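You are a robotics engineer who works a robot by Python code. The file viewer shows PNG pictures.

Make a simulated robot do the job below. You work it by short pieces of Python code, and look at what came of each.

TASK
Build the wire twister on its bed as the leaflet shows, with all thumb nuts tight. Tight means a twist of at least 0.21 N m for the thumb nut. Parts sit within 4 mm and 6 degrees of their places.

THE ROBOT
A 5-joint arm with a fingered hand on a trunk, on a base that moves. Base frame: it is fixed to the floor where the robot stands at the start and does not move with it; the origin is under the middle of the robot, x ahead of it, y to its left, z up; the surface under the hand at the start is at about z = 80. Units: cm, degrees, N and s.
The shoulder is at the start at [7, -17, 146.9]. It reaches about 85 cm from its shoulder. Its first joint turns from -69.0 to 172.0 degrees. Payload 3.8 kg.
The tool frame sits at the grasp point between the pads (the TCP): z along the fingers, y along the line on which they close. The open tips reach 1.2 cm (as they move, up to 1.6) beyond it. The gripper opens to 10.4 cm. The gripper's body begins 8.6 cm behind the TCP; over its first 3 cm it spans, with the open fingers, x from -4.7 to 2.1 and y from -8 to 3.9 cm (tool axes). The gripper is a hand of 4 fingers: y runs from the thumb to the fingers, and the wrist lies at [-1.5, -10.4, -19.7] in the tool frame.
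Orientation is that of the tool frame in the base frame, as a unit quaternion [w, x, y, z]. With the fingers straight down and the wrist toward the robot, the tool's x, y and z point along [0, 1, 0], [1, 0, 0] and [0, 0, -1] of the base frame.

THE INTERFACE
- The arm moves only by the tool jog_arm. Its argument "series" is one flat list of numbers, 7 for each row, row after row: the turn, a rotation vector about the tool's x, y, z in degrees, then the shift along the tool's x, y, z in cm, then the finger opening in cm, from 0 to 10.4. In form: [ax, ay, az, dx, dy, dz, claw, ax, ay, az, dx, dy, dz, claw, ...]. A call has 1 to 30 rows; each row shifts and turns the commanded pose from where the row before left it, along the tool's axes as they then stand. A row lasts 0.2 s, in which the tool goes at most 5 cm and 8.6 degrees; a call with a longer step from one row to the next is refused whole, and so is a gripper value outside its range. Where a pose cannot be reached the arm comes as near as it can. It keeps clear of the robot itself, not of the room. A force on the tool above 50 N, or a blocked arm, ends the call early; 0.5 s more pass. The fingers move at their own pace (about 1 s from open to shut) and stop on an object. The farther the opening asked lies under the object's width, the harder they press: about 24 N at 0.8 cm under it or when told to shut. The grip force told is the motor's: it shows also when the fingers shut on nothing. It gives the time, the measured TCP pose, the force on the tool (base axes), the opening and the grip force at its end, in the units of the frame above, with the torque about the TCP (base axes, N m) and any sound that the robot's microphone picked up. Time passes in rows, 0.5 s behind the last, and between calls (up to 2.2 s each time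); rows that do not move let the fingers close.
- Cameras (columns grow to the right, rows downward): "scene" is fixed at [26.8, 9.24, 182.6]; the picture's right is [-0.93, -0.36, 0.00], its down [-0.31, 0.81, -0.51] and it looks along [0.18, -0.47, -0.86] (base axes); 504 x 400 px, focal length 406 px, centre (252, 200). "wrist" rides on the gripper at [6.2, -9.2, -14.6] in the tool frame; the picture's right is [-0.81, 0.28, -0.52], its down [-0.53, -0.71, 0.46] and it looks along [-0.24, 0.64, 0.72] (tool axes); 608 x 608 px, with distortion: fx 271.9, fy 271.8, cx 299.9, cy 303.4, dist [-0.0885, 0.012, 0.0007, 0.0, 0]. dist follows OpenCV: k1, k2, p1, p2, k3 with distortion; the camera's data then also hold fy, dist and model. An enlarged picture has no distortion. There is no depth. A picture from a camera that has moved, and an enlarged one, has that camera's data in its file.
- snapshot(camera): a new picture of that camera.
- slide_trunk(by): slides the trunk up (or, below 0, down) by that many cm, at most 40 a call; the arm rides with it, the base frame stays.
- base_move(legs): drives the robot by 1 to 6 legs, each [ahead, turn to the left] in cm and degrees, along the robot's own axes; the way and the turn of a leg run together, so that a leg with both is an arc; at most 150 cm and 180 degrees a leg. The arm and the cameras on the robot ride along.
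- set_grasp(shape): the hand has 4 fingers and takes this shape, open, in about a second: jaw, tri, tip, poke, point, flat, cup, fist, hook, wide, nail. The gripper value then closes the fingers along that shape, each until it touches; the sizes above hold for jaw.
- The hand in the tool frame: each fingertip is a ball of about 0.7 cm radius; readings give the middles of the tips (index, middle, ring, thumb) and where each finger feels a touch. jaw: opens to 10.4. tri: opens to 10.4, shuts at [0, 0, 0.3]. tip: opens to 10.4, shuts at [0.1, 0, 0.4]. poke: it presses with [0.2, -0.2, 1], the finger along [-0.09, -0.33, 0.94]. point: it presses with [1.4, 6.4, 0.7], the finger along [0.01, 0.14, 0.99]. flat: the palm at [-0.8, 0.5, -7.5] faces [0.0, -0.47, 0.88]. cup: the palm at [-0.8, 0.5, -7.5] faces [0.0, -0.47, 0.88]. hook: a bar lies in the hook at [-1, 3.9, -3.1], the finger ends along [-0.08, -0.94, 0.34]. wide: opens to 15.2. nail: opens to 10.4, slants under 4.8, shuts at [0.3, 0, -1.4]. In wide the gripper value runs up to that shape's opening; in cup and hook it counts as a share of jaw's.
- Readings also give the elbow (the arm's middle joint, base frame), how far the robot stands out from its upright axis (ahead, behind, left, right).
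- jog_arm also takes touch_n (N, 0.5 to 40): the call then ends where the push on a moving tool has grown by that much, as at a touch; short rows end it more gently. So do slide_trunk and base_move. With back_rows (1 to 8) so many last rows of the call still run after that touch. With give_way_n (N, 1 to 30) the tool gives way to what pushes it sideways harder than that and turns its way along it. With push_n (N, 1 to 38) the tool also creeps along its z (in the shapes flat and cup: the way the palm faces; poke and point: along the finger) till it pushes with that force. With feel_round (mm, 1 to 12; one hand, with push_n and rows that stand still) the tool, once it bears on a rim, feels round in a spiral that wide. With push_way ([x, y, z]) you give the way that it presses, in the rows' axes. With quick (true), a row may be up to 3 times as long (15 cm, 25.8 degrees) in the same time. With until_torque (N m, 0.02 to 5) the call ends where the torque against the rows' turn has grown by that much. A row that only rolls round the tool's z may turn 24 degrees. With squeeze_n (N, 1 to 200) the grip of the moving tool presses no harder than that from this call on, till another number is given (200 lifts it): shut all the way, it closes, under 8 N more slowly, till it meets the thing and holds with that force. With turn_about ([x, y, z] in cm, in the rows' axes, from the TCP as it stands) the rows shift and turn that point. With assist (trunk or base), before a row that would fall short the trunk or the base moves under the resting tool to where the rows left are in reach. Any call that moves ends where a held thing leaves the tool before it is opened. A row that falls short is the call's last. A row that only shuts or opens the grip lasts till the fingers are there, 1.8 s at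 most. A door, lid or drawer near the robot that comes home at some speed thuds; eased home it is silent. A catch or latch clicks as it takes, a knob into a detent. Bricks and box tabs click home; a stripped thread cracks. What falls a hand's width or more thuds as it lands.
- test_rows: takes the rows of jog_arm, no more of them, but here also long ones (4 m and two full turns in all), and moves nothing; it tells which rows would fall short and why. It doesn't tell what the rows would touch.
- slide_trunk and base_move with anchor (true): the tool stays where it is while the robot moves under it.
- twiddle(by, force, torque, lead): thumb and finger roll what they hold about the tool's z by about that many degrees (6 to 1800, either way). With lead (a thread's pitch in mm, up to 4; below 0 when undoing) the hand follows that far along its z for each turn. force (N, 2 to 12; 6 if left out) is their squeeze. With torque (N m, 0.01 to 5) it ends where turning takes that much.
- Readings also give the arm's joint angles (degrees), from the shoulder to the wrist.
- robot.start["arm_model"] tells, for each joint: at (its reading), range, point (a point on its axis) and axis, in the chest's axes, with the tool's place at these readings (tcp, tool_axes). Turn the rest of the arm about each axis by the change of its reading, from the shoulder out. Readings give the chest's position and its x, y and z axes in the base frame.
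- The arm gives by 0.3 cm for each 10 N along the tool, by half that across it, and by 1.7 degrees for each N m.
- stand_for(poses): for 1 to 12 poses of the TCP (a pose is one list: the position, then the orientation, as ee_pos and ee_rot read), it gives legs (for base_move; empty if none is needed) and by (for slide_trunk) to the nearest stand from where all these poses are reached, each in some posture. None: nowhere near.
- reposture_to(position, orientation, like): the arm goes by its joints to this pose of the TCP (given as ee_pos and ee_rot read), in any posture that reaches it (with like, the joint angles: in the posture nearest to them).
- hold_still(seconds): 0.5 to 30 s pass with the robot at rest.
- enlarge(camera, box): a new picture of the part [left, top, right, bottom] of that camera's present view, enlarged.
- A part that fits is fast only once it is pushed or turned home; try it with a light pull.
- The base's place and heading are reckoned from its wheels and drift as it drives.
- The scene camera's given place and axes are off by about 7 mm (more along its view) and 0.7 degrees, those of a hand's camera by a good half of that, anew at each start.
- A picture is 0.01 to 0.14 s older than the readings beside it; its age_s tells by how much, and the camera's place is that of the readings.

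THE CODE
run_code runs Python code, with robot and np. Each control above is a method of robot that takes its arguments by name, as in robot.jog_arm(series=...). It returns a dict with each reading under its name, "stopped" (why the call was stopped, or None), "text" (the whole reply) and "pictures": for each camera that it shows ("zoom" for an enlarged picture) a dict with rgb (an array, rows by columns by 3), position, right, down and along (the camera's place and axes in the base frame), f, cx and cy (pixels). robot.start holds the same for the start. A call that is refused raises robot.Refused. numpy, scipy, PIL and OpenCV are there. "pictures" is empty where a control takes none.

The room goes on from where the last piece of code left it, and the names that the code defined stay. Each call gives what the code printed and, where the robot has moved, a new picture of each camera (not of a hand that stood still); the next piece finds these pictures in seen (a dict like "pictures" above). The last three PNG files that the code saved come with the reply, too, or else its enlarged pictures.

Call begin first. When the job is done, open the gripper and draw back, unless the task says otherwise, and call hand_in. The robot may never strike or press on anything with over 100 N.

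Request:
begin()

```text
The code runs in /workdir/runs/start0.
time_s: 0.0
ee_pos: [35.04, -56.13, 101.99]
ee_rot: [0.0, 0.707, 0.707, 0.0]
wrist_force: [0.2, 0.6, -0.3]
torque: [-0.03, -0.01, -0.01]
finger_gap: 10.36
grip_force: 0.0
shape: jaw
fingertips: [[0.62, 5.8, 0.3], [-1.12, 5.87, 0.43], [-2.77, 5.88, -0.04], [-0.05, -5.92, 0.18]]
joint angles: [-53.0, 88.5, 0.0, 82.3, 0.0, 7.7, 88.5]
elbow: [8.1, -50.82, 143.95]
trunk travel left (down, up): [-92.2, 1.8]
robot x, y, heading: [0.42, -0.17, -0.1]
stands out: [42.6, 27.2, 30.9, 61.6]
chest position: [-0.04, -0.15, 146.87]
chest axes: [[1.0, 0.0, 0.0], [0.0, 1.0, 0.0003], [0.0, -0.0003, 1.0]]
at 0 s; pictures: scene, wrist
```

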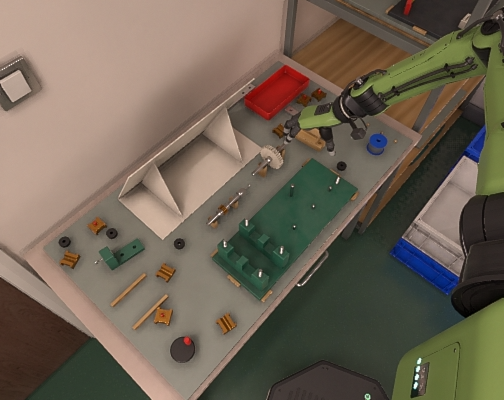

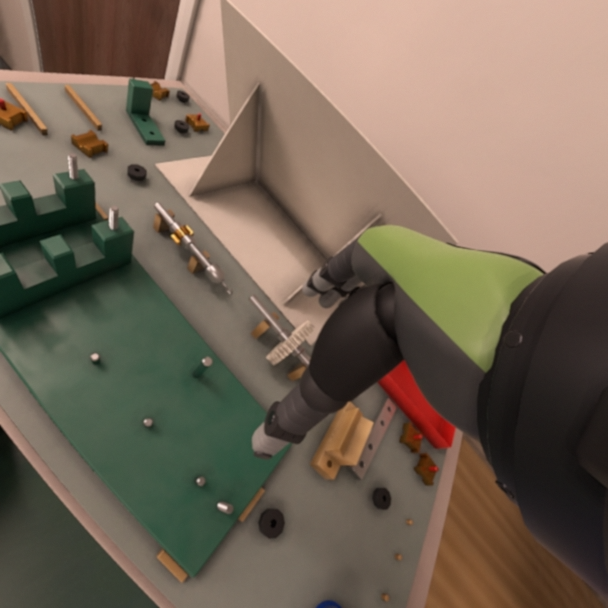

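```python
print(robot.start.keys())
print(robot.start['arm_model'])
from PIL import Image
import cv2
def save(rgb,name):
    Image.fromarray(np.asarray(rgb).astype(np.uint8)).save(name)
for i,b in enumerate([[30,190,230,390],[180,140,380,340],[220,50,420,200]]):
    r=robot.enlarge(camera='scene',box=b)
    z=r['pictures']['zoom']
    print({k:v for k,v in z.items() if k!='rgb'}, z['rgb'].shape)
    save(z['rgb'],f'z{i}.png')
print({k:v for k,v in robot.start['pictures']['wrist'].items() if k!='rgb'})
print({k:v for k,v in robot.start['pictures']['scene'].items() if k!='rgb'})
```

```text
dict_keys(['stopped', 'text', 'time_s', 'ee_pos', 'ee_rot', 'wrist_force', 'torque', 'finger_gap', 'grip_force', 'shape', 'fingertips', 'joint angles', 'elbow', 'trunk travel left (down, up)', 'robot x, y, heading', 'stands out', 'chest position', 'chest axes', 'pictures', 'arm_model'])
{'at': [-52.99, 88.47, 0.0, 82.28, 0.0, 7.72, 88.46], 'range': [[-66.0, 170.0], [-23.0, 147.0], [0.0, 0.0], [2.0, 144.0], [0.0, 0.0], [-115.0, 115.0], [-172.0, 172.0]], 'point': [[7.0, -10.0, 0.01], [7.0, -16.91, 0.01], [6.78, -27.09, -0.15], [8.06, -50.85, -2.89], [13.14, -55.01, -9.82], [24.58, -57.6, -25.11], [27.89, -57.6, -29.5]], 'axis': [[0.0, -1.0, 0.0003], [-0.602, 0.0003, 0.7985], [0.0, 0.0, 0.0], [0.7982, -0.0266, 0.6017], [0.0, 0.0, 0.0], [0.7982, -0.0266, 0.6017], [0.602, -0.0001, -0.7985]], 'slides': [False, False, False, False, False, False, False], 'tcp': [35.03, -56.1, -44.83], 'tool_axes': [[-0.0001, 1.0, -0.0002], [1.0, 0.0001, 0.0002], [0.0002, -0.0002, -1.0]]}
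{'position': array([ 26.8 ,   9.24, 182.6 ]), 'right': array([-0.9331, -0.3596,  0.    ]), 'down': array([-0.3103,  0.8052, -0.5053]), 'along': array([ 0.1817, -0.4715, -0.8629]), 'f': 811.3, 'cx': 496.0, 'cy': 20.0, 'age_s': 0.022} (400, 504, 3)
{'position': array([ 26.8 ,   9.24, 182.6 ]), 'right': array([-0.9331, -0.3596,  0.    ]), 'down': array([-0.3103,  0.8052, -0.5053]), 'along': array([ 0.1817, -0.4715, -0.8629]), 'f': 811.3, 'cx': 196.0, 'cy': 120.0, 'age_s': 0.022} (400, 504, 3)
{'position': array([ 26.8 ,   9.24, 182.6 ]), 'right': array([-0.9331, -0.3596,  0.    ]), 'down': array([-0.3103,  0.8052, -0.5053]), 'along': array([ 0.1817, -0.4715, -0.8629]), 'f': 1022.3, 'cx': 80.6, 'cy': 389.0, 'age_s': 0.022} (400, 504, 3)
{'position': array([ 25.91, -49.95, 116.7 ]), 'right': array([ 0.2741, -0.8108,  0.5173]), 'down': array([-0.7129, -0.5323, -0.4565]), 'along': array([ 0.6455, -0.2437, -0.7239]), 'f': 271.9, 'cx': 299.9, 'cy': 303.4, 'fy': 271.8, 'dist': array([-0.0885,  0.012 ,  0.0007,  0.    ,  0.    ]), 'model': 'radial', 'age_s': 0.024}
{'position': array([ 26.8 ,   9.24, 182.6 ]), 'right': array([-0.9331, -0.3596,  0.    ]), 'down': array([-0.3103,  0.8052, -0.5053]), 'along': array([ 0.1817, -0.4715, -0.8629]), 'f': 405.7, 'cx': 252.0, 'cy': 200.0, 'age_s': 0.022}
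at 0 s; pictures: z0.png, z1.png, z2.png
```

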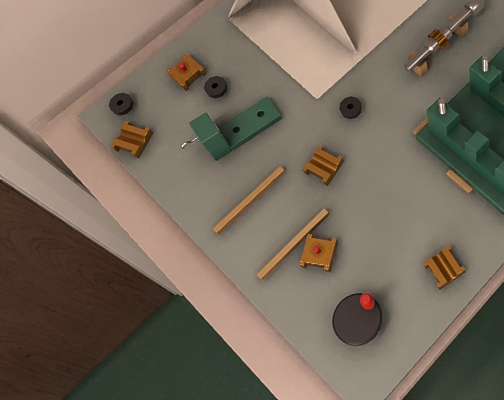

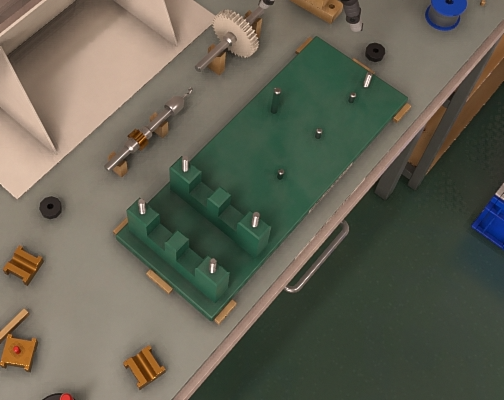

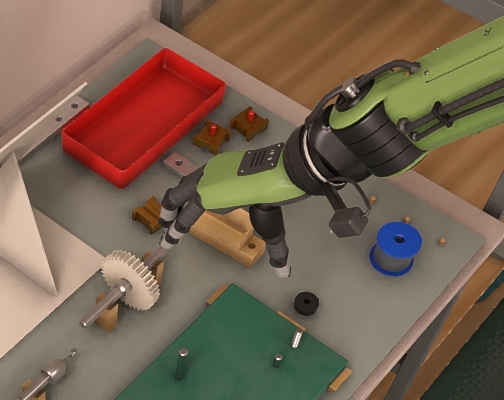

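```python
for i,(c,b) in enumerate([('scene',[100,60,290,250]),('wrist',[140,0,480,340]),('scene',[270,0,504,180])]):
    r=robot.enlarge(camera=c,box=b)
    z=r['pictures']['zoom']
    save(z['rgb'],f'z{i}.png')
print(robot.start['text'])
```

```text
time_s: 0.0
ee_pos: [35.04, -56.13, 101.99]
ee_rot: [0.0, 0.707, 0.707, 0.0]
wrist_force: [0.2, 0.6, -0.3]
torque: [-0.03, -0.01, -0.01]
finger_gap: 10.36
grip_force: 0.0
shape: jaw
fingertips: [[0.62, 5.8, 0.3], [-1.12, 5.87, 0.43], [-2.77, 5.88, -0.04], [-0.05, -5.92, 0.18]]
joint angles: [-53.0, 88.5, 0.0, 82.3, 0.0, 7.7, 88.5]
elbow: [8.1, -50.82, 143.95]
trunk travel left (down, up): [-92.2, 1.8]
robot x, y, heading: [0.42, -0.17, -0.1]
stands out: [42.6, 27.2, 30.9, 61.6]
chest position: [-0.04, -0.15, 146.87]
chest axes: [[1.0, 0.0, 0.0], [0.0, 1.0, 0.0003], [0.0, -0.0003, 1.0]]
at 0 s; pictures: z0.png, z1.png, z2.png
```

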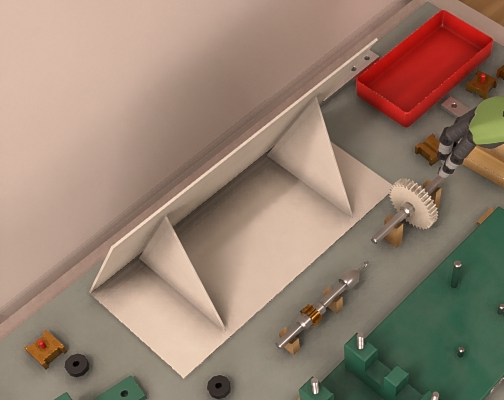

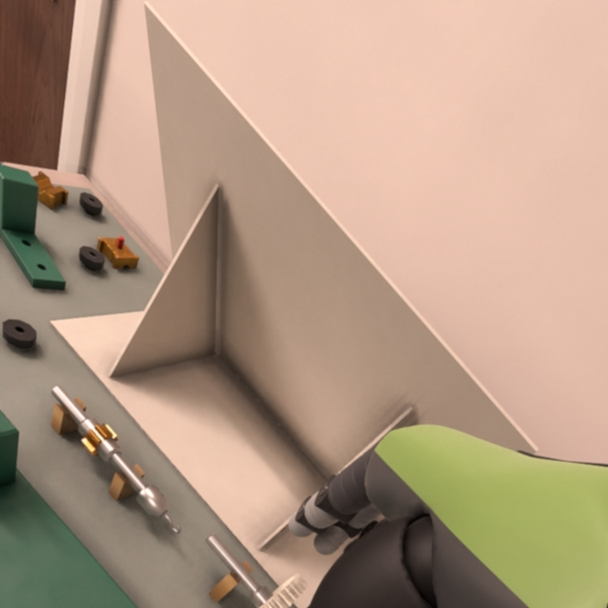

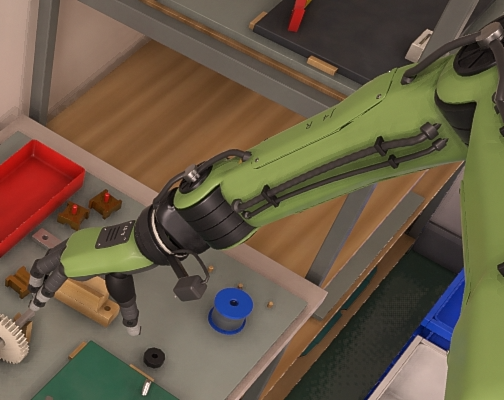

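```python
from scipy.spatial.transform import Rotation as Rot
np.set_printoptions(precision=2,suppress=True,linewidth=160)
def q2R(q): return Rot.from_quat([q[1],q[2],q[3],q[0]]).as_matrix()
def R2q(R):
    q=Rot.from_matrix(R).as_quat(); return [float(q[3]),float(q[0]),float(q[1]),float(q[2])]
def ray(c,u,v):
    if 'dist' in c and c.get('dist') is not None:
        K=np.array([[c['f'],0,c['cx']],[0,c.get('fy',c['f']),c['cy']],[0,0,1.]])
        x,y=cv2.undistortPointsIter(np.array([[[u,v]]],float),K,np.array(c['dist'],float),None,None,(3,50,1e-9))[0,0]
    else: x,y=(u-c['cx'])/c['f'],(v-c['cy'])/c['f']
    d=x*np.array(c['right'])+y*np.array(c['down'])+np.array(c['along'])
    return np.array(c['position'],float),d/np.linalg.norm(d)
def onz(c,u,v,z=80):
    o,d=ray(c,u,v); return o+d*(z-o[2])/d[2]
def proj(c,P):
    P=np.atleast_2d(P)-c['position']
    x=P@c['right']/(P@c['along']); y=P@c['down']/(P@c['along'])
    if 'dist' in c and c.get('dist') is not None:
        k1,k2,p1,p2,k3=c['dist']; r2=x*x+y*y; s=1+k1*r2+k2*r2*r2+k3*r2**3
        x,y=x*s+2*p1*x*y+p2*(r2+2*x*x), y*s+p1*(r2+2*y*y)+2*p2*x*y
    return np.stack([c['cx']+c['f']*x,c['cy']+c.get('fy',c['f'])*y],1)
def tri(obs):
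    A=np.zeros((3,3));b=np.zeros(3);rs=[]
    for c,u,v in obs:
        o,d=ray(c,u,v);M=np.eye(3)-np.outer(d,d);A+=M;b+=M@o;rs.append((o,M))
    p=np.linalg.solve(A,b); return p,[round(float(np.linalg.norm(M@(p-o))),2) for o,M in rs]
S0=robot.start['pictures']['scene'];W0=robot.start['pictures']['wrist']
for n,p in dict(benchFL=(22,251),benchNR=(421,137),benchFR=(282,54),benchN=(196,400),bed1=(211,260),bed2=(262,300),bed3=(359,189),bed4=(312,158),standA=(164,238),standB=(121,198),standC=(264,150)).items(): print(n,onz(S0,*p))
print('top left of leaflet',tri([(S0,(100+190/2-504/400*95)+113*190/400,60+244*190/400),(W0,221,1)]))
print('top right of leaflet',tri([(S0,(100+190/2-504/400*95)+378*190/400,60+40*190/400),(W0,458,245)]))
print('stud',tri([(S0,245,221),(W0,72,157)]),tri([(S0,282,247),(W0,113,209)]),tri([(S0,293,186),(W0,207,361)]))
```

```text
benchFL [101.19  -9.19  80.  ]
benchNR [  6.03 -88.38  80.  ]
benchFR [  60.6  -109.45   80.  ]
benchN [41.33  6.94 80.  ]
bed1 [ 51.98 -25.35  80.  ]
bed2 [ 35.34 -20.05  80.  ]
bed3 [ 20.04 -61.82  80.  ]
bed4 [ 36.4  -67.72  80.  ]
standA [ 66.82 -26.61  80.  ]
standB [ 84.58 -33.61  80.  ]
standC [ 51.45 -65.26  80.  ]
top left of leaflet (array([ 70.94, -28.3 , 106.75]), [0.18, 0.18])
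top right of leaflet (array([ 55.25, -67.8 , 106.86]), [0.8, 0.8])
stud (array([ 44.26, -31.84,  96.1 ]), [0.24, 0.24]) (array([ 38.77, -33.95,  92.46]), [5.44, 5.44]) (array([ 38.15, -52.3 ,  85.58]), [0.11, 0.11])
at 0 s; pictures: none, as the robot has not moved
```

```python
from scipy.optimize import least_squares
AM=robot.start['arm_model']
Q0=np.array(AM['at']);PT=np.array(AM['point']);AX=np.array(AM['axis']);RNG=np.array(AM['range'])
JI=[0,1,3,5,6]
for j in JI: AX[j]/=np.linalg.norm(AX[j])
T0=np.eye(4);T0[:3,:3]=Rot.from_matrix(np.array(AM['tool_axes']).T).as_matrix();T0[:3,3]=AM['tcp']
def rod(a,t):
    K=np.array([[0,-a[2],a[1]],[a[2],0,-a[0]],[-a[1],a[0],0]]);return np.eye(3)+np.sin(t)*K+(1-np.cos(t))*K@K
def Rz(d): return rod([0,0,1],np.radians(d))
def Rx(d): return rod([1,0,0],np.radians(d))
def Ry(d): return rod([0,1,0],np.radians(d))
def fk(q,base=(0,0,0),h=146.87,full=False):
    R=Rz(base[2]);p=np.array([base[0],base[1],h],float);pts=[]
    for j in JI:
        pts.append(R@PT[j]+p)
        Rj=rod(AX[j],np.radians(q[j]-Q0[j]))
        p=p+R@(PT[j]-Rj@PT[j]);R=R@Rj
    P=R@T0[:3,3]+p;RR=R@T0[:3,:3]
    return (P,RR,np.array(pts)) if full else (P,RR)
CAMP=q2R(robot.start['ee_rot']).T@(W0['position']-np.array(robot.start['ee_pos']))
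CAMR=q2R(robot.start['ee_rot']).T@np.stack([W0['right'],W0['down'],W0['along']],1)
print(CAMP,CAMR)
BA=-20.3
U=Rz(BA)[:,0];V=Rz(BA)[:,1]
def uv(p): return np.array(p)@Rz(BA)
for q in [[75,20,0,15,0,-90,0],[75,20,0,15,0,-90,90],[75,20,0,15,0,-90,-90],[75,20,0,15,0,90,0],[70,15,0,15,0,-90,165],[70,15,0,15,0,-90,-165]]:
    P,R,pts=fk(q,full=True);print(q,'tcp',uv(P),'cam',uv(P+R@CAMP),'look',uv(R@CAMR[:,2]),'wrist',uv(pts[3]),'elb',uv(pts[2]))
print(onz(S0,330,360,25),onz(S0,270,388,25),onz(S0,385,395,25))
```

```text
[  6.18  -9.13 -14.71] [[-0.81 -0.53 -0.24]
 [ 0.27 -0.71  0.65]
 [-0.52  0.46  0.72]]
[75, 20, 0, 15, 0, -90, 0] tcp [ 71.29 -13.64 116.84] cam [ 72.46  -5.93 133.48] look [ 0.1  -0.33 -0.94] wrist [ 74.47 -13.12 138.97] elb [ 46.08 -13.37 141.49]
[75, 20, 0, 15, 0, -90, 90] tcp [ 76.29 -11.54 116.74] cam [ 82.2  -11.46 134.14] look [-0.23 -0.17 -0.96] wrist [ 74.47 -13.12 138.97] elb [ 46.08 -13.37 141.49]
[75, 20, 0, 15, 0, -90, -90] tcp [ 73.4  -18.62 117.32] cam [ 66.9  -15.64 134.25] look [ 0.26 -0.   -0.97] wrist [ 74.47 -13.12 138.97] elb [ 46.08 -13.37 141.49]
[75, 20, 0, 15, 0, 90, 0] tcp [ 77.6   -9.62 160.84] cam [ 76.23  -5.01 143.1 ] look [-0.09 -0.16  0.98] wrist [ 74.47 -13.12 138.97] elb [ 46.08 -13.37 141.49]
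[70, 15, 0, 15, 0, -90, 165] tcp [ 75.63 -10.34 111.24] cam [ 77.54 -14.98 128.92] look [-0.23  0.11 -0.97] wrist [ 73.26  -8.07 133.36] elb [ 45.34 -10.63 138.46]
[70, 15, 0, 15, 0, -90, -165] tcp [ 75.05 -12.22 111.46] cam [ 73.7  -16.39 129.31] look [-0.11  0.16 -0.98] wrist [ 73.26  -8.07 133.36] elb [ 45.34 -10.63 138.46]
[  8.98 -23.86  25.  ] [26.3  -7.18 25.  ] [-12.16 -19.6   25.  ]
at 0 s; pictures: none, as the robot has not moved
```

```python
LAST=dict(robot.start)
def upd(r):
    global LAST
    if 'ee_pos' in r: LAST=r
    return r
def cur():
    return np.array(LAST['ee_pos'],float),q2R(LAST['ee_rot'])
def curq(): return np.array(LAST['joint angles'],float)
def curbase():
    c=LAST['chest position'];ax=np.array(LAST['chest axes']);return (c[0],c[1],np.degrees(np.arctan2(ax[0][1],ax[0][0]))),c[2]
def rows_from(poses,gap,start=None):
    P,R=start if start is not None else cur();out=[]
    for i,(p,r) in enumerate(poses):
        g=gap[i] if hasattr(gap,'__len__') else gap
        out+=list(np.degrees(Rot.from_matrix(R.T@r).as_rotvec()))+list(R.T@(p-P))+[g]
        P,R=p,r
    return [float(x) for x in out]
def brief(r):
    print('t',r.get('time_s'),'pos',r['ee_pos'],'uv',uv(r['ee_pos']),'q',r['joint angles'],'h',r['chest position'][2],'F',r['wrist_force'],'T',r['torque'],'gap',r['finger_gap'],'grip',r['grip_force'],'STOP:' if r['stopped'] else '',r['stopped'] or '')
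qa=curq();qm=np.array([20,70,0,75,0,-60,88.]);qb=np.array([75,28,0,12,0,-90,90.])
b,h=curbase()
path=[qa+(qm-qa)*s for s in np.linspace(0,1,13)[1:]]+[qm+(qb-qm)*s for s in np.linspace(0,1,15)[1:]]
for q in path[::2]:
    P,R,pts=fk(q,b,h,True);print(q,uv(P),uv(pts[3]),uv(pts[2]))
rows=rows_from([fk(q,b,h) for q in path],10.4)
print(np.array(rows).reshape(-1,7))
print(robot.test_rows(series=rows)['text'])
```

```text
[-46.92  86.96   0.    81.69   0.     2.06  88.46] [ 56.68 -41.73 104.49] [ 44.75 -45.28 123.07] [ 24.87 -45.14 143.5 ]
[-34.75  83.88   0.    80.47   0.    -9.23  88.38] [ 63.92 -44.31 110.33] [ 47.86 -44.56 125.9 ] [ 24.51 -45.12 142.23]
[-22.58  80.79   0.    79.26   0.   -20.51  88.29] [ 69.05 -47.18 116.77] [ 50.65 -43.82 129.04] [ 24.68 -44.79 140.74]
[-10.42  77.71   0.    78.04   0.   -31.79  88.21] [ 72.16 -50.03 123.05] [ 53.13 -43.05 132.51] [ 25.46 -44.14 139.25]
[  1.75  74.62   0.    76.83   0.   -43.08  88.12] [ 73.61 -52.51 128.65] [ 55.28 -42.26 136.33] [ 26.84 -43.17 137.98]
[ 13.92  71.54   0.    75.61   0.   -54.36  88.04] [ 73.88 -54.29 133.33] [ 57.04 -41.46 140.55] [ 28.74 -41.9  137.17]
[ 23.93  67.     0.    70.5    0.   -62.14  88.14] [ 73.47 -56.08 133.17] [ 58.67 -41.84 142.03] [ 30.88 -40.09 135.97]
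[ 31.79  61.     0.    61.5    0.   -66.43  88.43] [ 73.27 -56.53 128.19] [ 60.73 -42.43 140.19] [ 33.25 -37.56 134.46]
[ 39.64  55.     0.    52.5    0.   -70.71  88.71] [ 73.59 -54.25 123.11] [ 63.13 -41.61 138.32] [ 35.89 -34.57 133.79]
[ 47.5  49.    0.   43.5   0.  -75.   89. ] [ 74.31 -49.46 118.76] [ 65.79 -39.36 136.81] [ 38.62 -31.23 134.03]
[ 55.36  43.     0.    34.5    0.   -79.29  89.29] [ 75.13 -42.66 115.79] [ 68.53 -35.73 136.01] [ 41.22 -27.63 135.21]
[ 63.21  37.     0.    25.5    0.   -83.57  89.57] [ 75.65 -34.51 114.56] [ 71.09 -30.91 136.16] [ 43.49 -23.89 137.32]
[ 71.07  31.     0.    16.5    0.   -87.86  89.86] [ 75.44 -25.74 115.15] [ 73.14 -25.17 137.39] [ 45.24 -20.1  140.25]
[[-5.83 -3.82  5.17 -2.67  3.65 -2.5  10.4 ]
 [-5.58 -3.3   5.58 -2.37  3.68 -2.28 10.4 ]
 [-5.26 -2.8   5.96 -2.15  3.64 -2.12 10.4 ]
 [-4.87 -2.33  6.31 -1.91  3.56 -1.97 10.4 ]
 [-4.42 -1.88  6.62 -1.66  3.43 -1.83 10.4 ]
 [-3.92 -1.46  6.88 -1.39  3.27 -1.7  10.4 ]
 [-3.37 -1.09  7.09 -1.11  3.07 -1.59 10.4 ]
 [-2.77 -0.75  7.25 -0.83  2.84 -1.5  10.4 ]
 [-2.15 -0.45  7.34 -0.56  2.57 -1.43 10.4 ]
 [-1.5  -0.2   7.38 -0.3   2.26 -1.38 10.4 ]
 [-0.84  0.    7.36 -0.06  1.93 -1.36 10.4 ]
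 [-0.18  0.16  7.27  0.16  1.57 -1.36 10.4 ]
 [ 2.37 -1.48  6.54 -1.71 -0.37  1.82 10.4 ]
 [ 2.83 -1.54  6.13 -1.42 -0.78  1.9  10.4 ]
 [ 3.23 -1.65  5.68 -1.15 -1.19  1.95 10.4 ]
 [ 3.57 -1.79  5.19 -0.93 -1.6   1.97 10.4 ]
 [ 3.84 -1.97  4.66 -0.75 -2.01  1.96 10.4 ]
 [ 4.04 -2.18  4.12 -0.61 -2.41  1.93 10.4 ]
 [ 4.15 -2.4   3.56 -0.52 -2.78  1.87 10.4 ]
 [ 4.18 -2.64  3.   -0.48 -3.12  1.79 10.4 ]
 [ 4.12 -2.89  2.45 -0.49 -3.43  1.69 10.4 ]
 [ 3.98 -3.13  1.92 -0.54 -3.69  1.58 10.4 ]
 [ 3.76 -3.36  1.41 -0.63 -3.91  1.47 10.4 ]
 [ 3.46 -3.57  0.94 -0.76 -4.07  1.34 10.4 ]
 [ 3.09 -3.76  0.52 -0.92 -4.18  1.22 10.4 ]
 [ 2.66 -3.92  0.15 -1.1  -4.23  1.09 10.4 ]]
every row is in reach
fingertips at the last pose, as now bent (base frame): [[61.1, -50.6, 113.0], [59.6, -49.9, 112.9], [58.0, -49.3, 113.3], [65.3, -41.5, 118.9]]
at 0 s; pictures: scene, wrist
```

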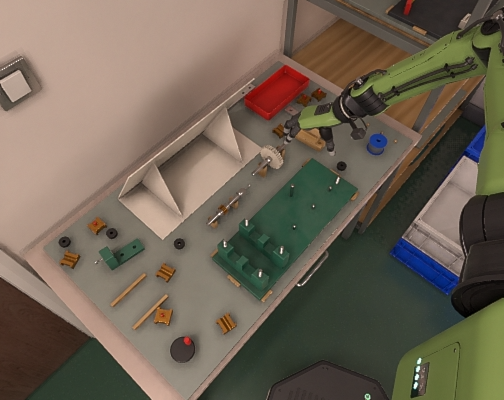

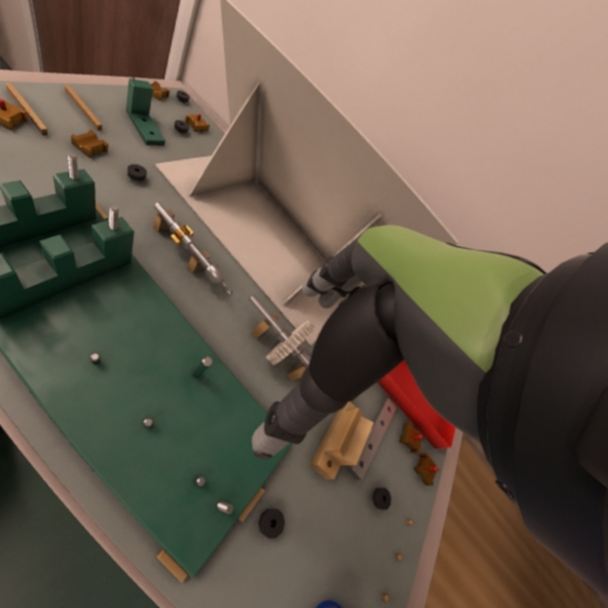

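```python
r=upd(robot.jog_arm(series=rows));print(r['text'])
b,h=curbase();P,R=fk(curq(),b,h);print(P,R2q(R))
```

```text
Traceback (most recent call last):
  File "code6", line 1, in <module>
    r=upd(robot.jog_arm(series=rows));print(r['text'])
          ~~~~~~~~~~~~~^^^^^^^^^^^^^
Refused: row 1 steps farther than a row can; nothing moved
at 0 s; pictures: scene, wrist
```

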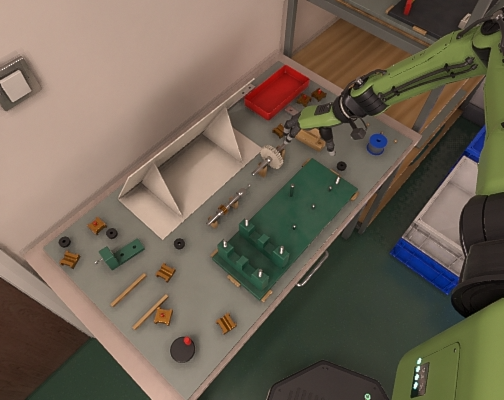

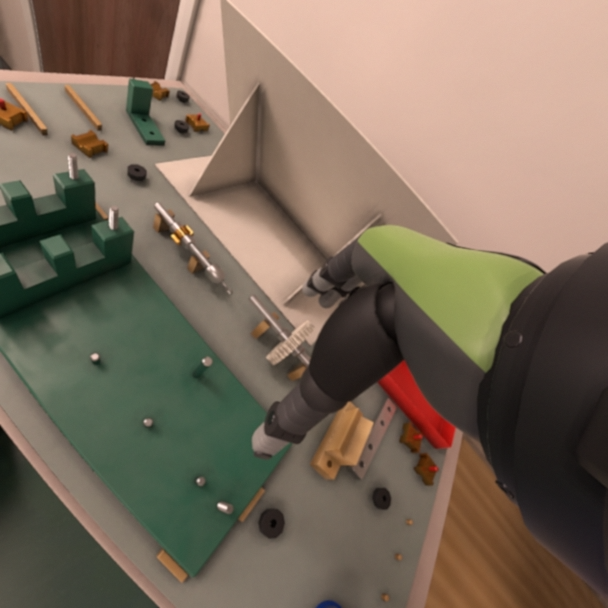

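```python
def jpath(qs,b,h,step=3.5,ang=6.5):
    out=[]
    for qa,qb in zip(qs[:-1],qs[1:]):
        qa=np.array(qa,float);qb=np.array(qb,float)
        n=1
        while True:
            ps=[fk(qa+(qb-qa)*s,b,h) for s in np.linspace(0,1,n+1)]
            dm=max(np.linalg.norm(a[0]-c[0]) for a,c in zip(ps[:-1],ps[1:]));am=max(np.degrees(Rot.from_matrix(a[1].T@c[1]).magnitude()) for a,c in zip(ps[:-1],ps[1:]))
            if dm<=step and am<=ang: break
            n=max(n+1,int(n*max(dm/step,am/ang)))
        out+=ps[1:]
    return out
def run_rows(rows,**kw):
    r=None
    for i in range(0,len(rows),210):
        r=upd(robot.jog_arm(series=rows[i:i+210],**kw))
        if r['stopped']: break
    return r
b,h=curbase()
rows=rows_from(jpath([curq(),qm,[77,28,0,12,0,-90,90.]],b,h),10.4)
r=run_rows(rows);print(r['text'])
b,h=curbase();P,R=fk(curq(),b,h);print(P,R2q(R))
```

```text
time_s: 8.6
ee_pos: [63.98, -46.22, 118.08]
ee_rot: [-0.258, 0.937, -0.227, 0.068]
wrist_force: [-0.1, 1.0, -0.7]
torque: [0.04, 0.0, -0.01]
finger_gap: 10.35
grip_force: 0.2
shape: jaw
fingertips: [[0.62, 5.8, 0.3], [-1.12, 5.87, 0.43], [-2.77, 5.88, -0.04], [-0.05, -5.92, 0.18]]
joint angles: [77.1, 28.1, 0.0, 11.7, 0.0, -89.7, 89.9]
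elbow: [36.9, -32.89, 143.04]
joints allow a turn about the tool's z of: [0.0, 0.0]
trunk travel left (down, up): [-92.2, 1.8]
robot x, y, heading: [0.42, -0.17, -0.1]
stands out: [71.6, 27.2, 30.9, 53.7]
chest position: [-0.14, -0.12, 146.85]
chest axes: [[1.0, 0.0, 0.0001], [0.0, 1.0, 0.0006], [-0.0001, -0.0006, 1.0]]
[ 63.82 -46.12 118.  ] [-0.25807485809983904, 0.9367749852829598, -0.22638705555976033, 0.06781515789143606]
at 9 s; pictures: scene, wrist
```

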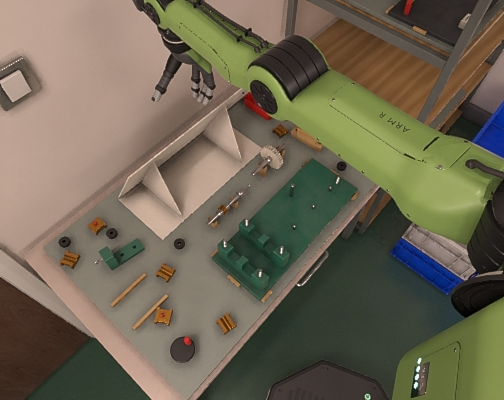

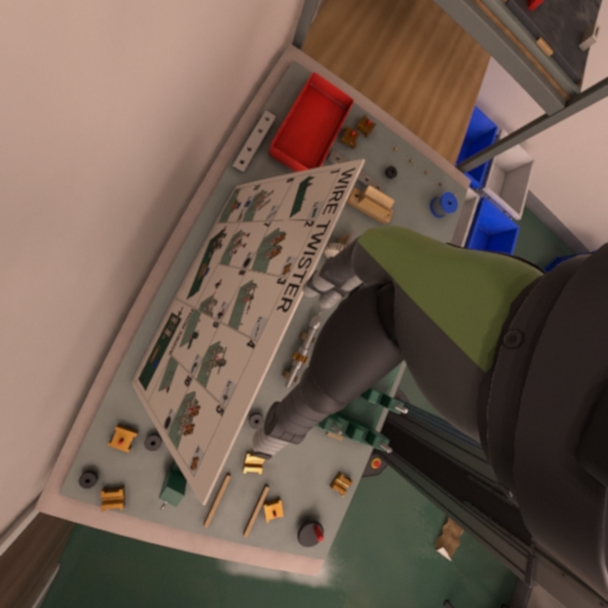

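```python
W1=seen['wrist'];S1=seen['scene']
def tiles(cam,box,size=100,ov=14):
    out=[]
    l,t,r_,b_=box
    nx=max(1,int(np.ceil((r_-l-ov)/(size-ov))));ny=max(1,int(np.ceil((b_-t-ov)/(size-ov))))
    for x in np.linspace(l,max(l,r_-size),nx):
        for y in np.linspace(t,max(t,b_-size),ny):
            out.append(robot.enlarge(camera=cam,box=[int(x),int(y),int(x)+size,int(y)+size])['pictures']['zoom'])
    return out
def mosaic(ts,O,ex,ey,w,h,ppc):
    xs,ys=np.meshgrid((np.arange(int(w*ppc))+.5)/ppc,(np.arange(int(h*ppc))+.5)/ppc)
    P=np.array(O)+xs[...,None]*np.array(ex)+ys[...,None]*np.array(ey)
    acc=np.zeros(xs.shape+(3,));ws=np.zeros(xs.shape)
    for t in ts:
        p=proj(t,P.reshape(-1,3)).reshape(xs.shape+(2,)).astype(np.float32)
        H,Wd=t['rgb'].shape[:2]
        wt=np.clip(np.minimum(np.minimum(p[...,0],Wd-1-p[...,0]),np.minimum(p[...,1],H-1-p[...,1])),0,60)**2
        wt=wt*(((P-t['position'])@t['along'])>0)
        im=cv2.remap(np.ascontiguousarray(t['rgb']),p[...,0]-.5,p[...,1]-.5,cv2.INTER_CUBIC)
        acc+=im*wt[...,None];ws+=wt
    return np.clip(acc/np.maximum(ws,1e-6)[...,None],0,255).astype(np.uint8)
TL=tri([(S0,75.3+378*.475,79),(W0,458,245),(W1,364,160)]);TR=tri([(S0,75.3+113*.475,60+244*.475),(W0,221,1),(W1,205,503)])
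print(TL,TR,onz(W1,133,381),onz(W1,235,186))
TS=tiles('wrist',[125,150,375,510])
O=TL[0];ex=TR[0]-TL[0];Lw=np.linalg.norm(ex);ex/=Lw
ey=onz(W1,235,186,80.3)-O;ey-=ex*(ey@ex);Lh=np.linalg.norm(ey);ey/=Lh;print(Lw,Lh)
im=mosaic(TS,O-ex-ey,ex,ey,Lw+2,Lh+2,40);save(im,'leaf.png');print(im.shape,len(TS))
```

```text
(array([ 54.79, -67.65, 107.34]), [1.14, 0.52, 0.64]) (array([ 70.17, -28.53, 106.87]), [0.72, 0.29, 0.73]) [ 83.74 -34.66  80.  ] [ 68.5  -74.51  80.  ]
42.03401724146665 31.043103909878536
(1321, 1761, 3) 15
at 9 s; pictures: leaf.png
```

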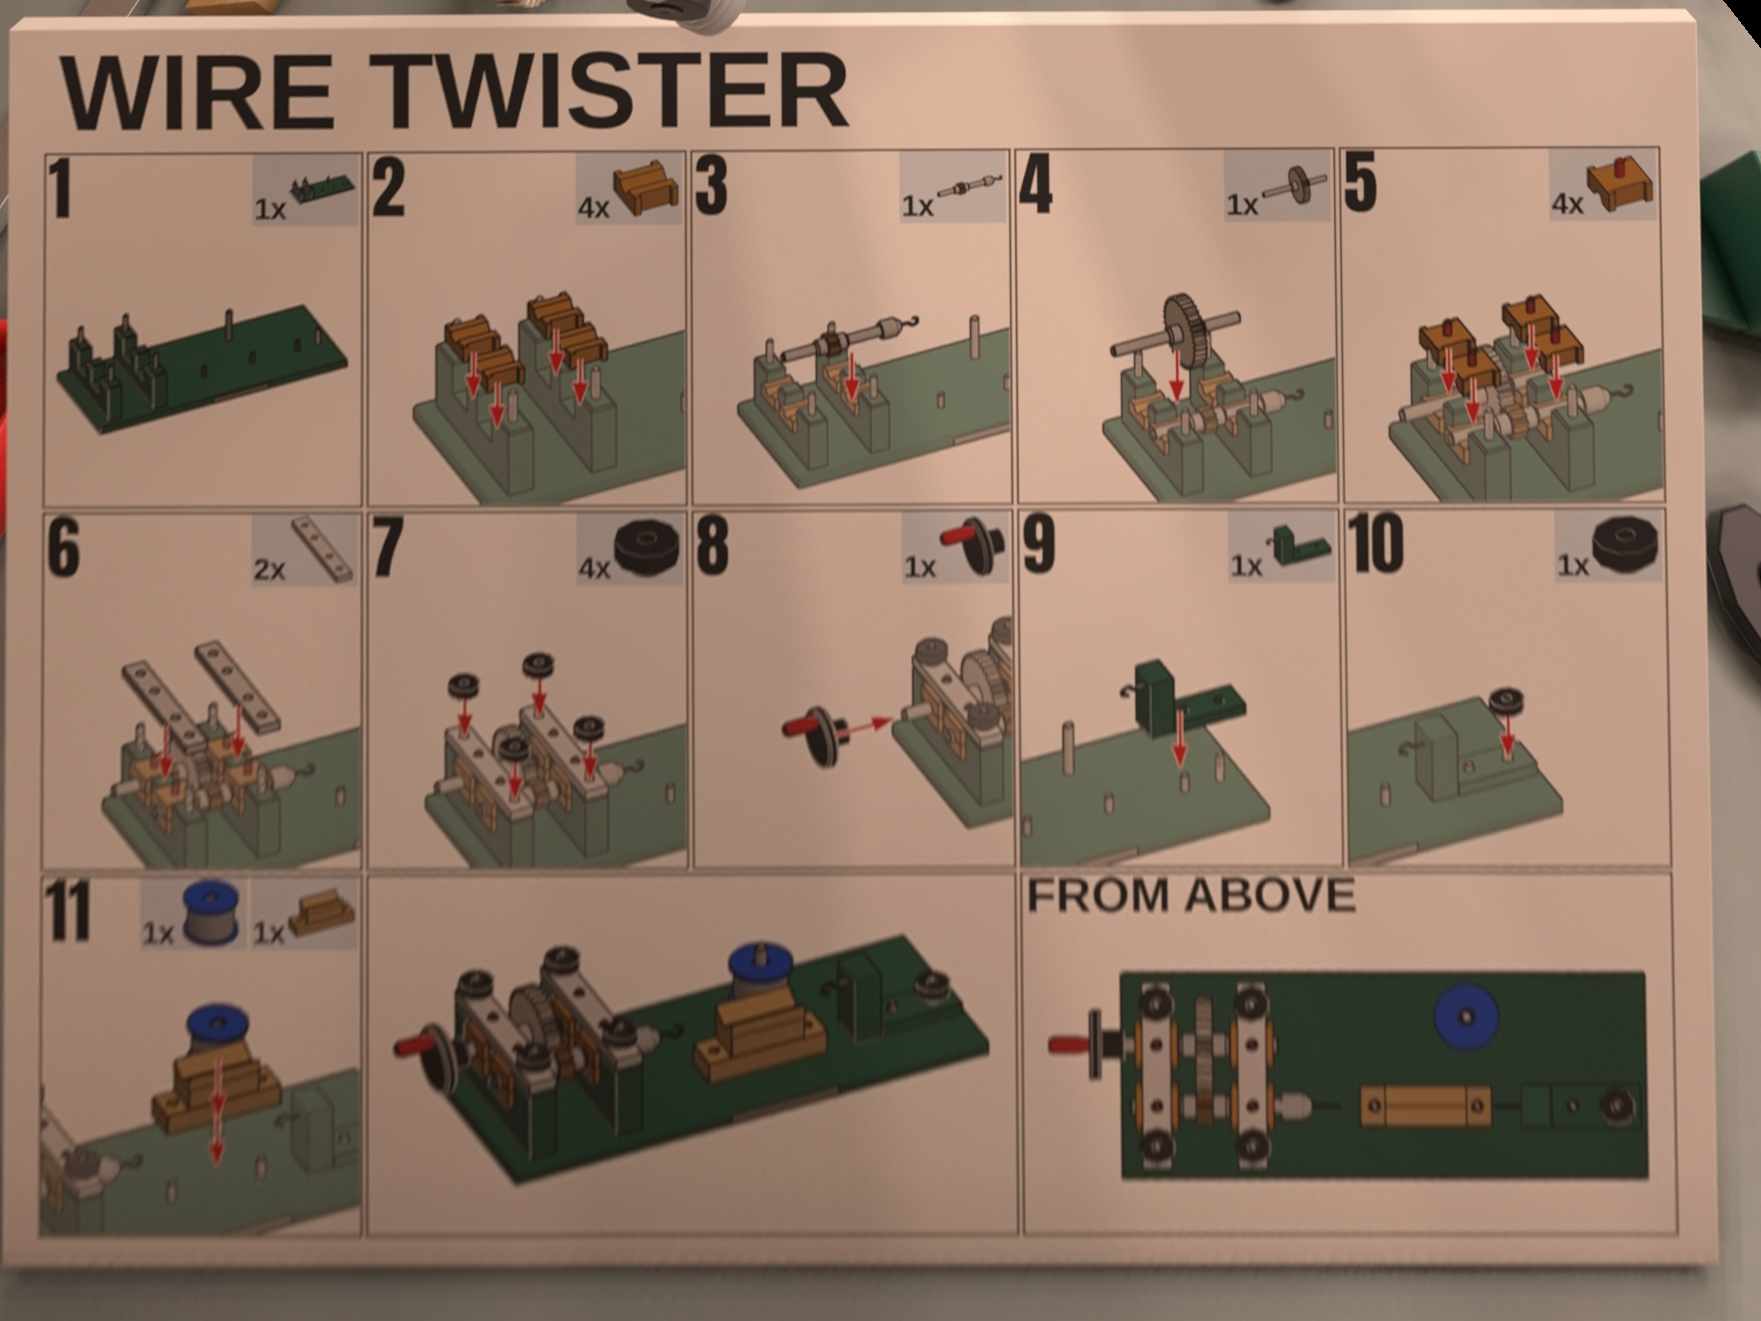

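```python
LO,Lex,Ley=O-ex-ey,ex.copy(),ey.copy();LTS=TS
def leaf(x0,y0,x1,y1,ppc,name):
    save(mosaic(LTS,LO+Lex*x0/40+Ley*y0/40,Lex,Ley,(x1-x0)/40,(y1-y0)/40,ppc),name)
leaf(360,145,1015,510,90,'l1.png');leaf(1010,145,1670,510,90,'l2.png');leaf(360,870,1680,1240,55,'l3.png')
```

```text
at 9 s; pictures: l1.png, l2.png, l3.png
```

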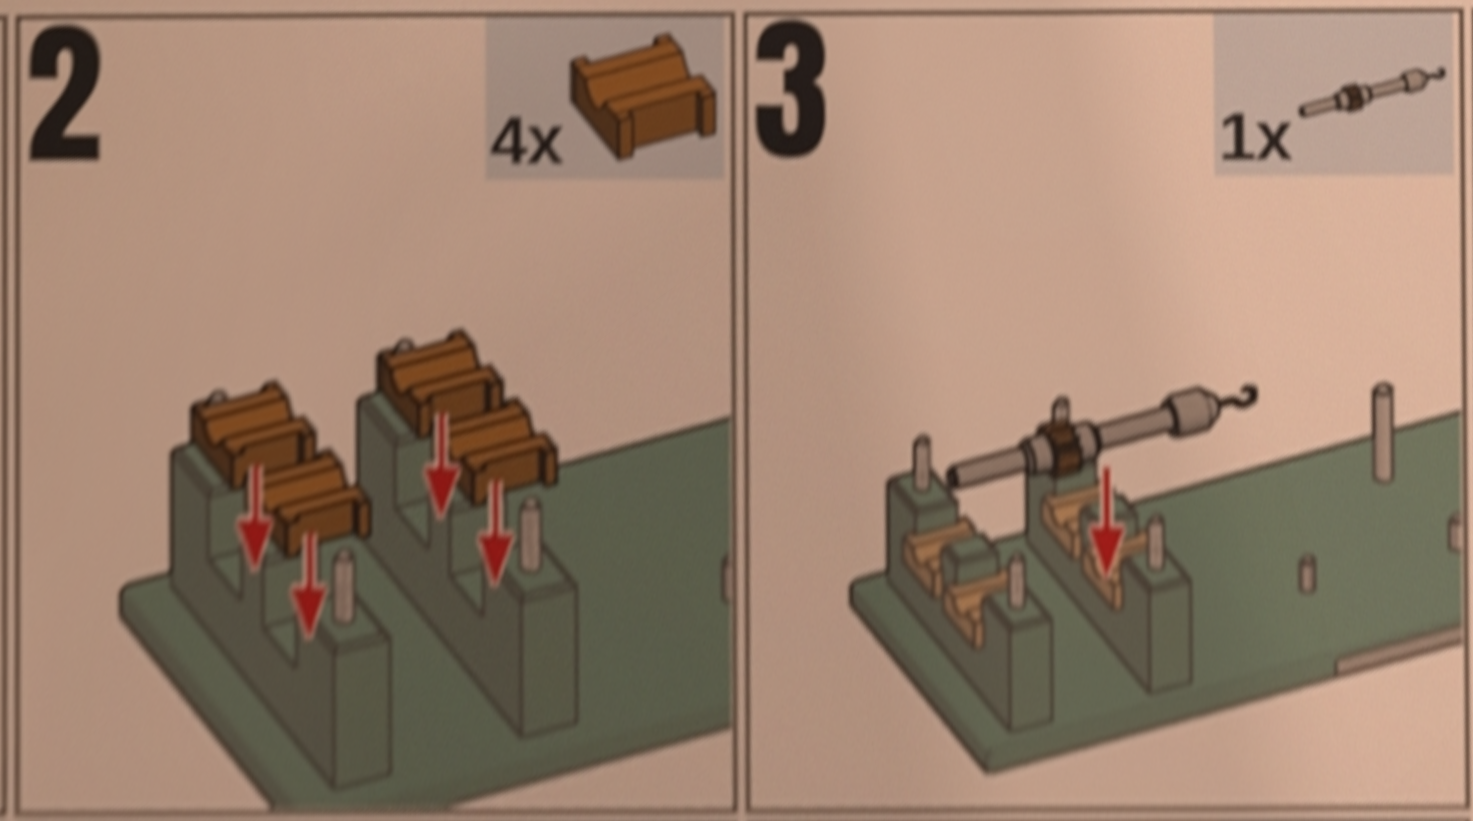

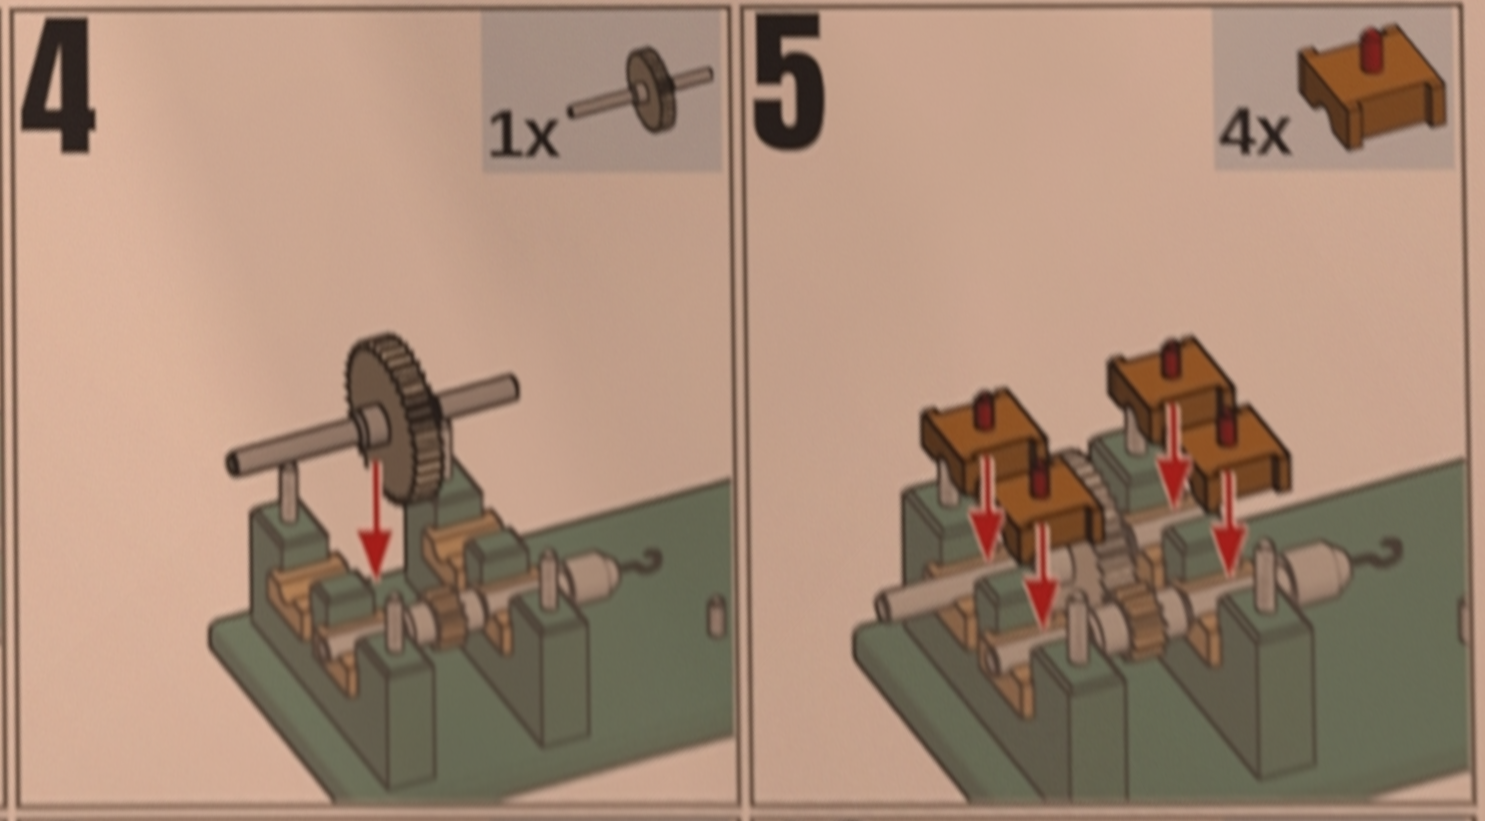

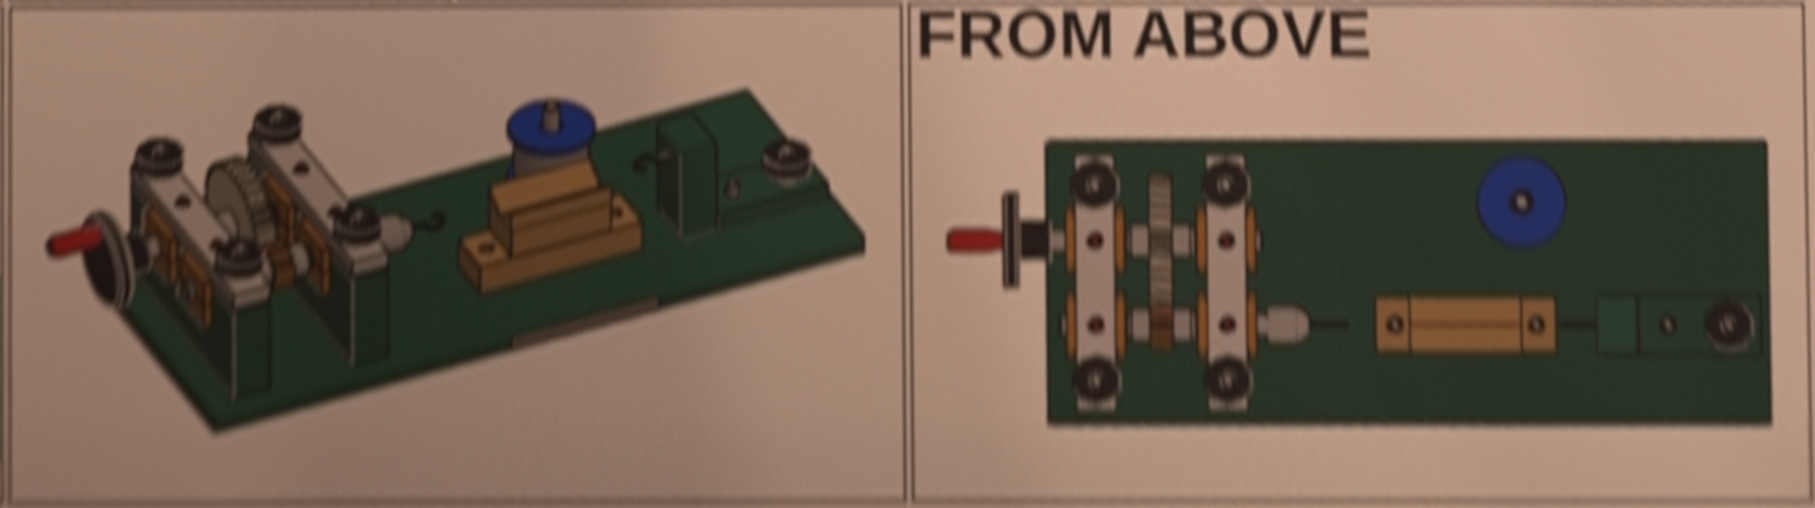

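```python
leaf(35,505,690,875,90,'l1.png');leaf(690,505,1345,875,90,'l2.png');leaf(35,870,700,1240,80,'l3.png')
```

```text
at 9 s; pictures: l1.png, l2.png, l3.png
```

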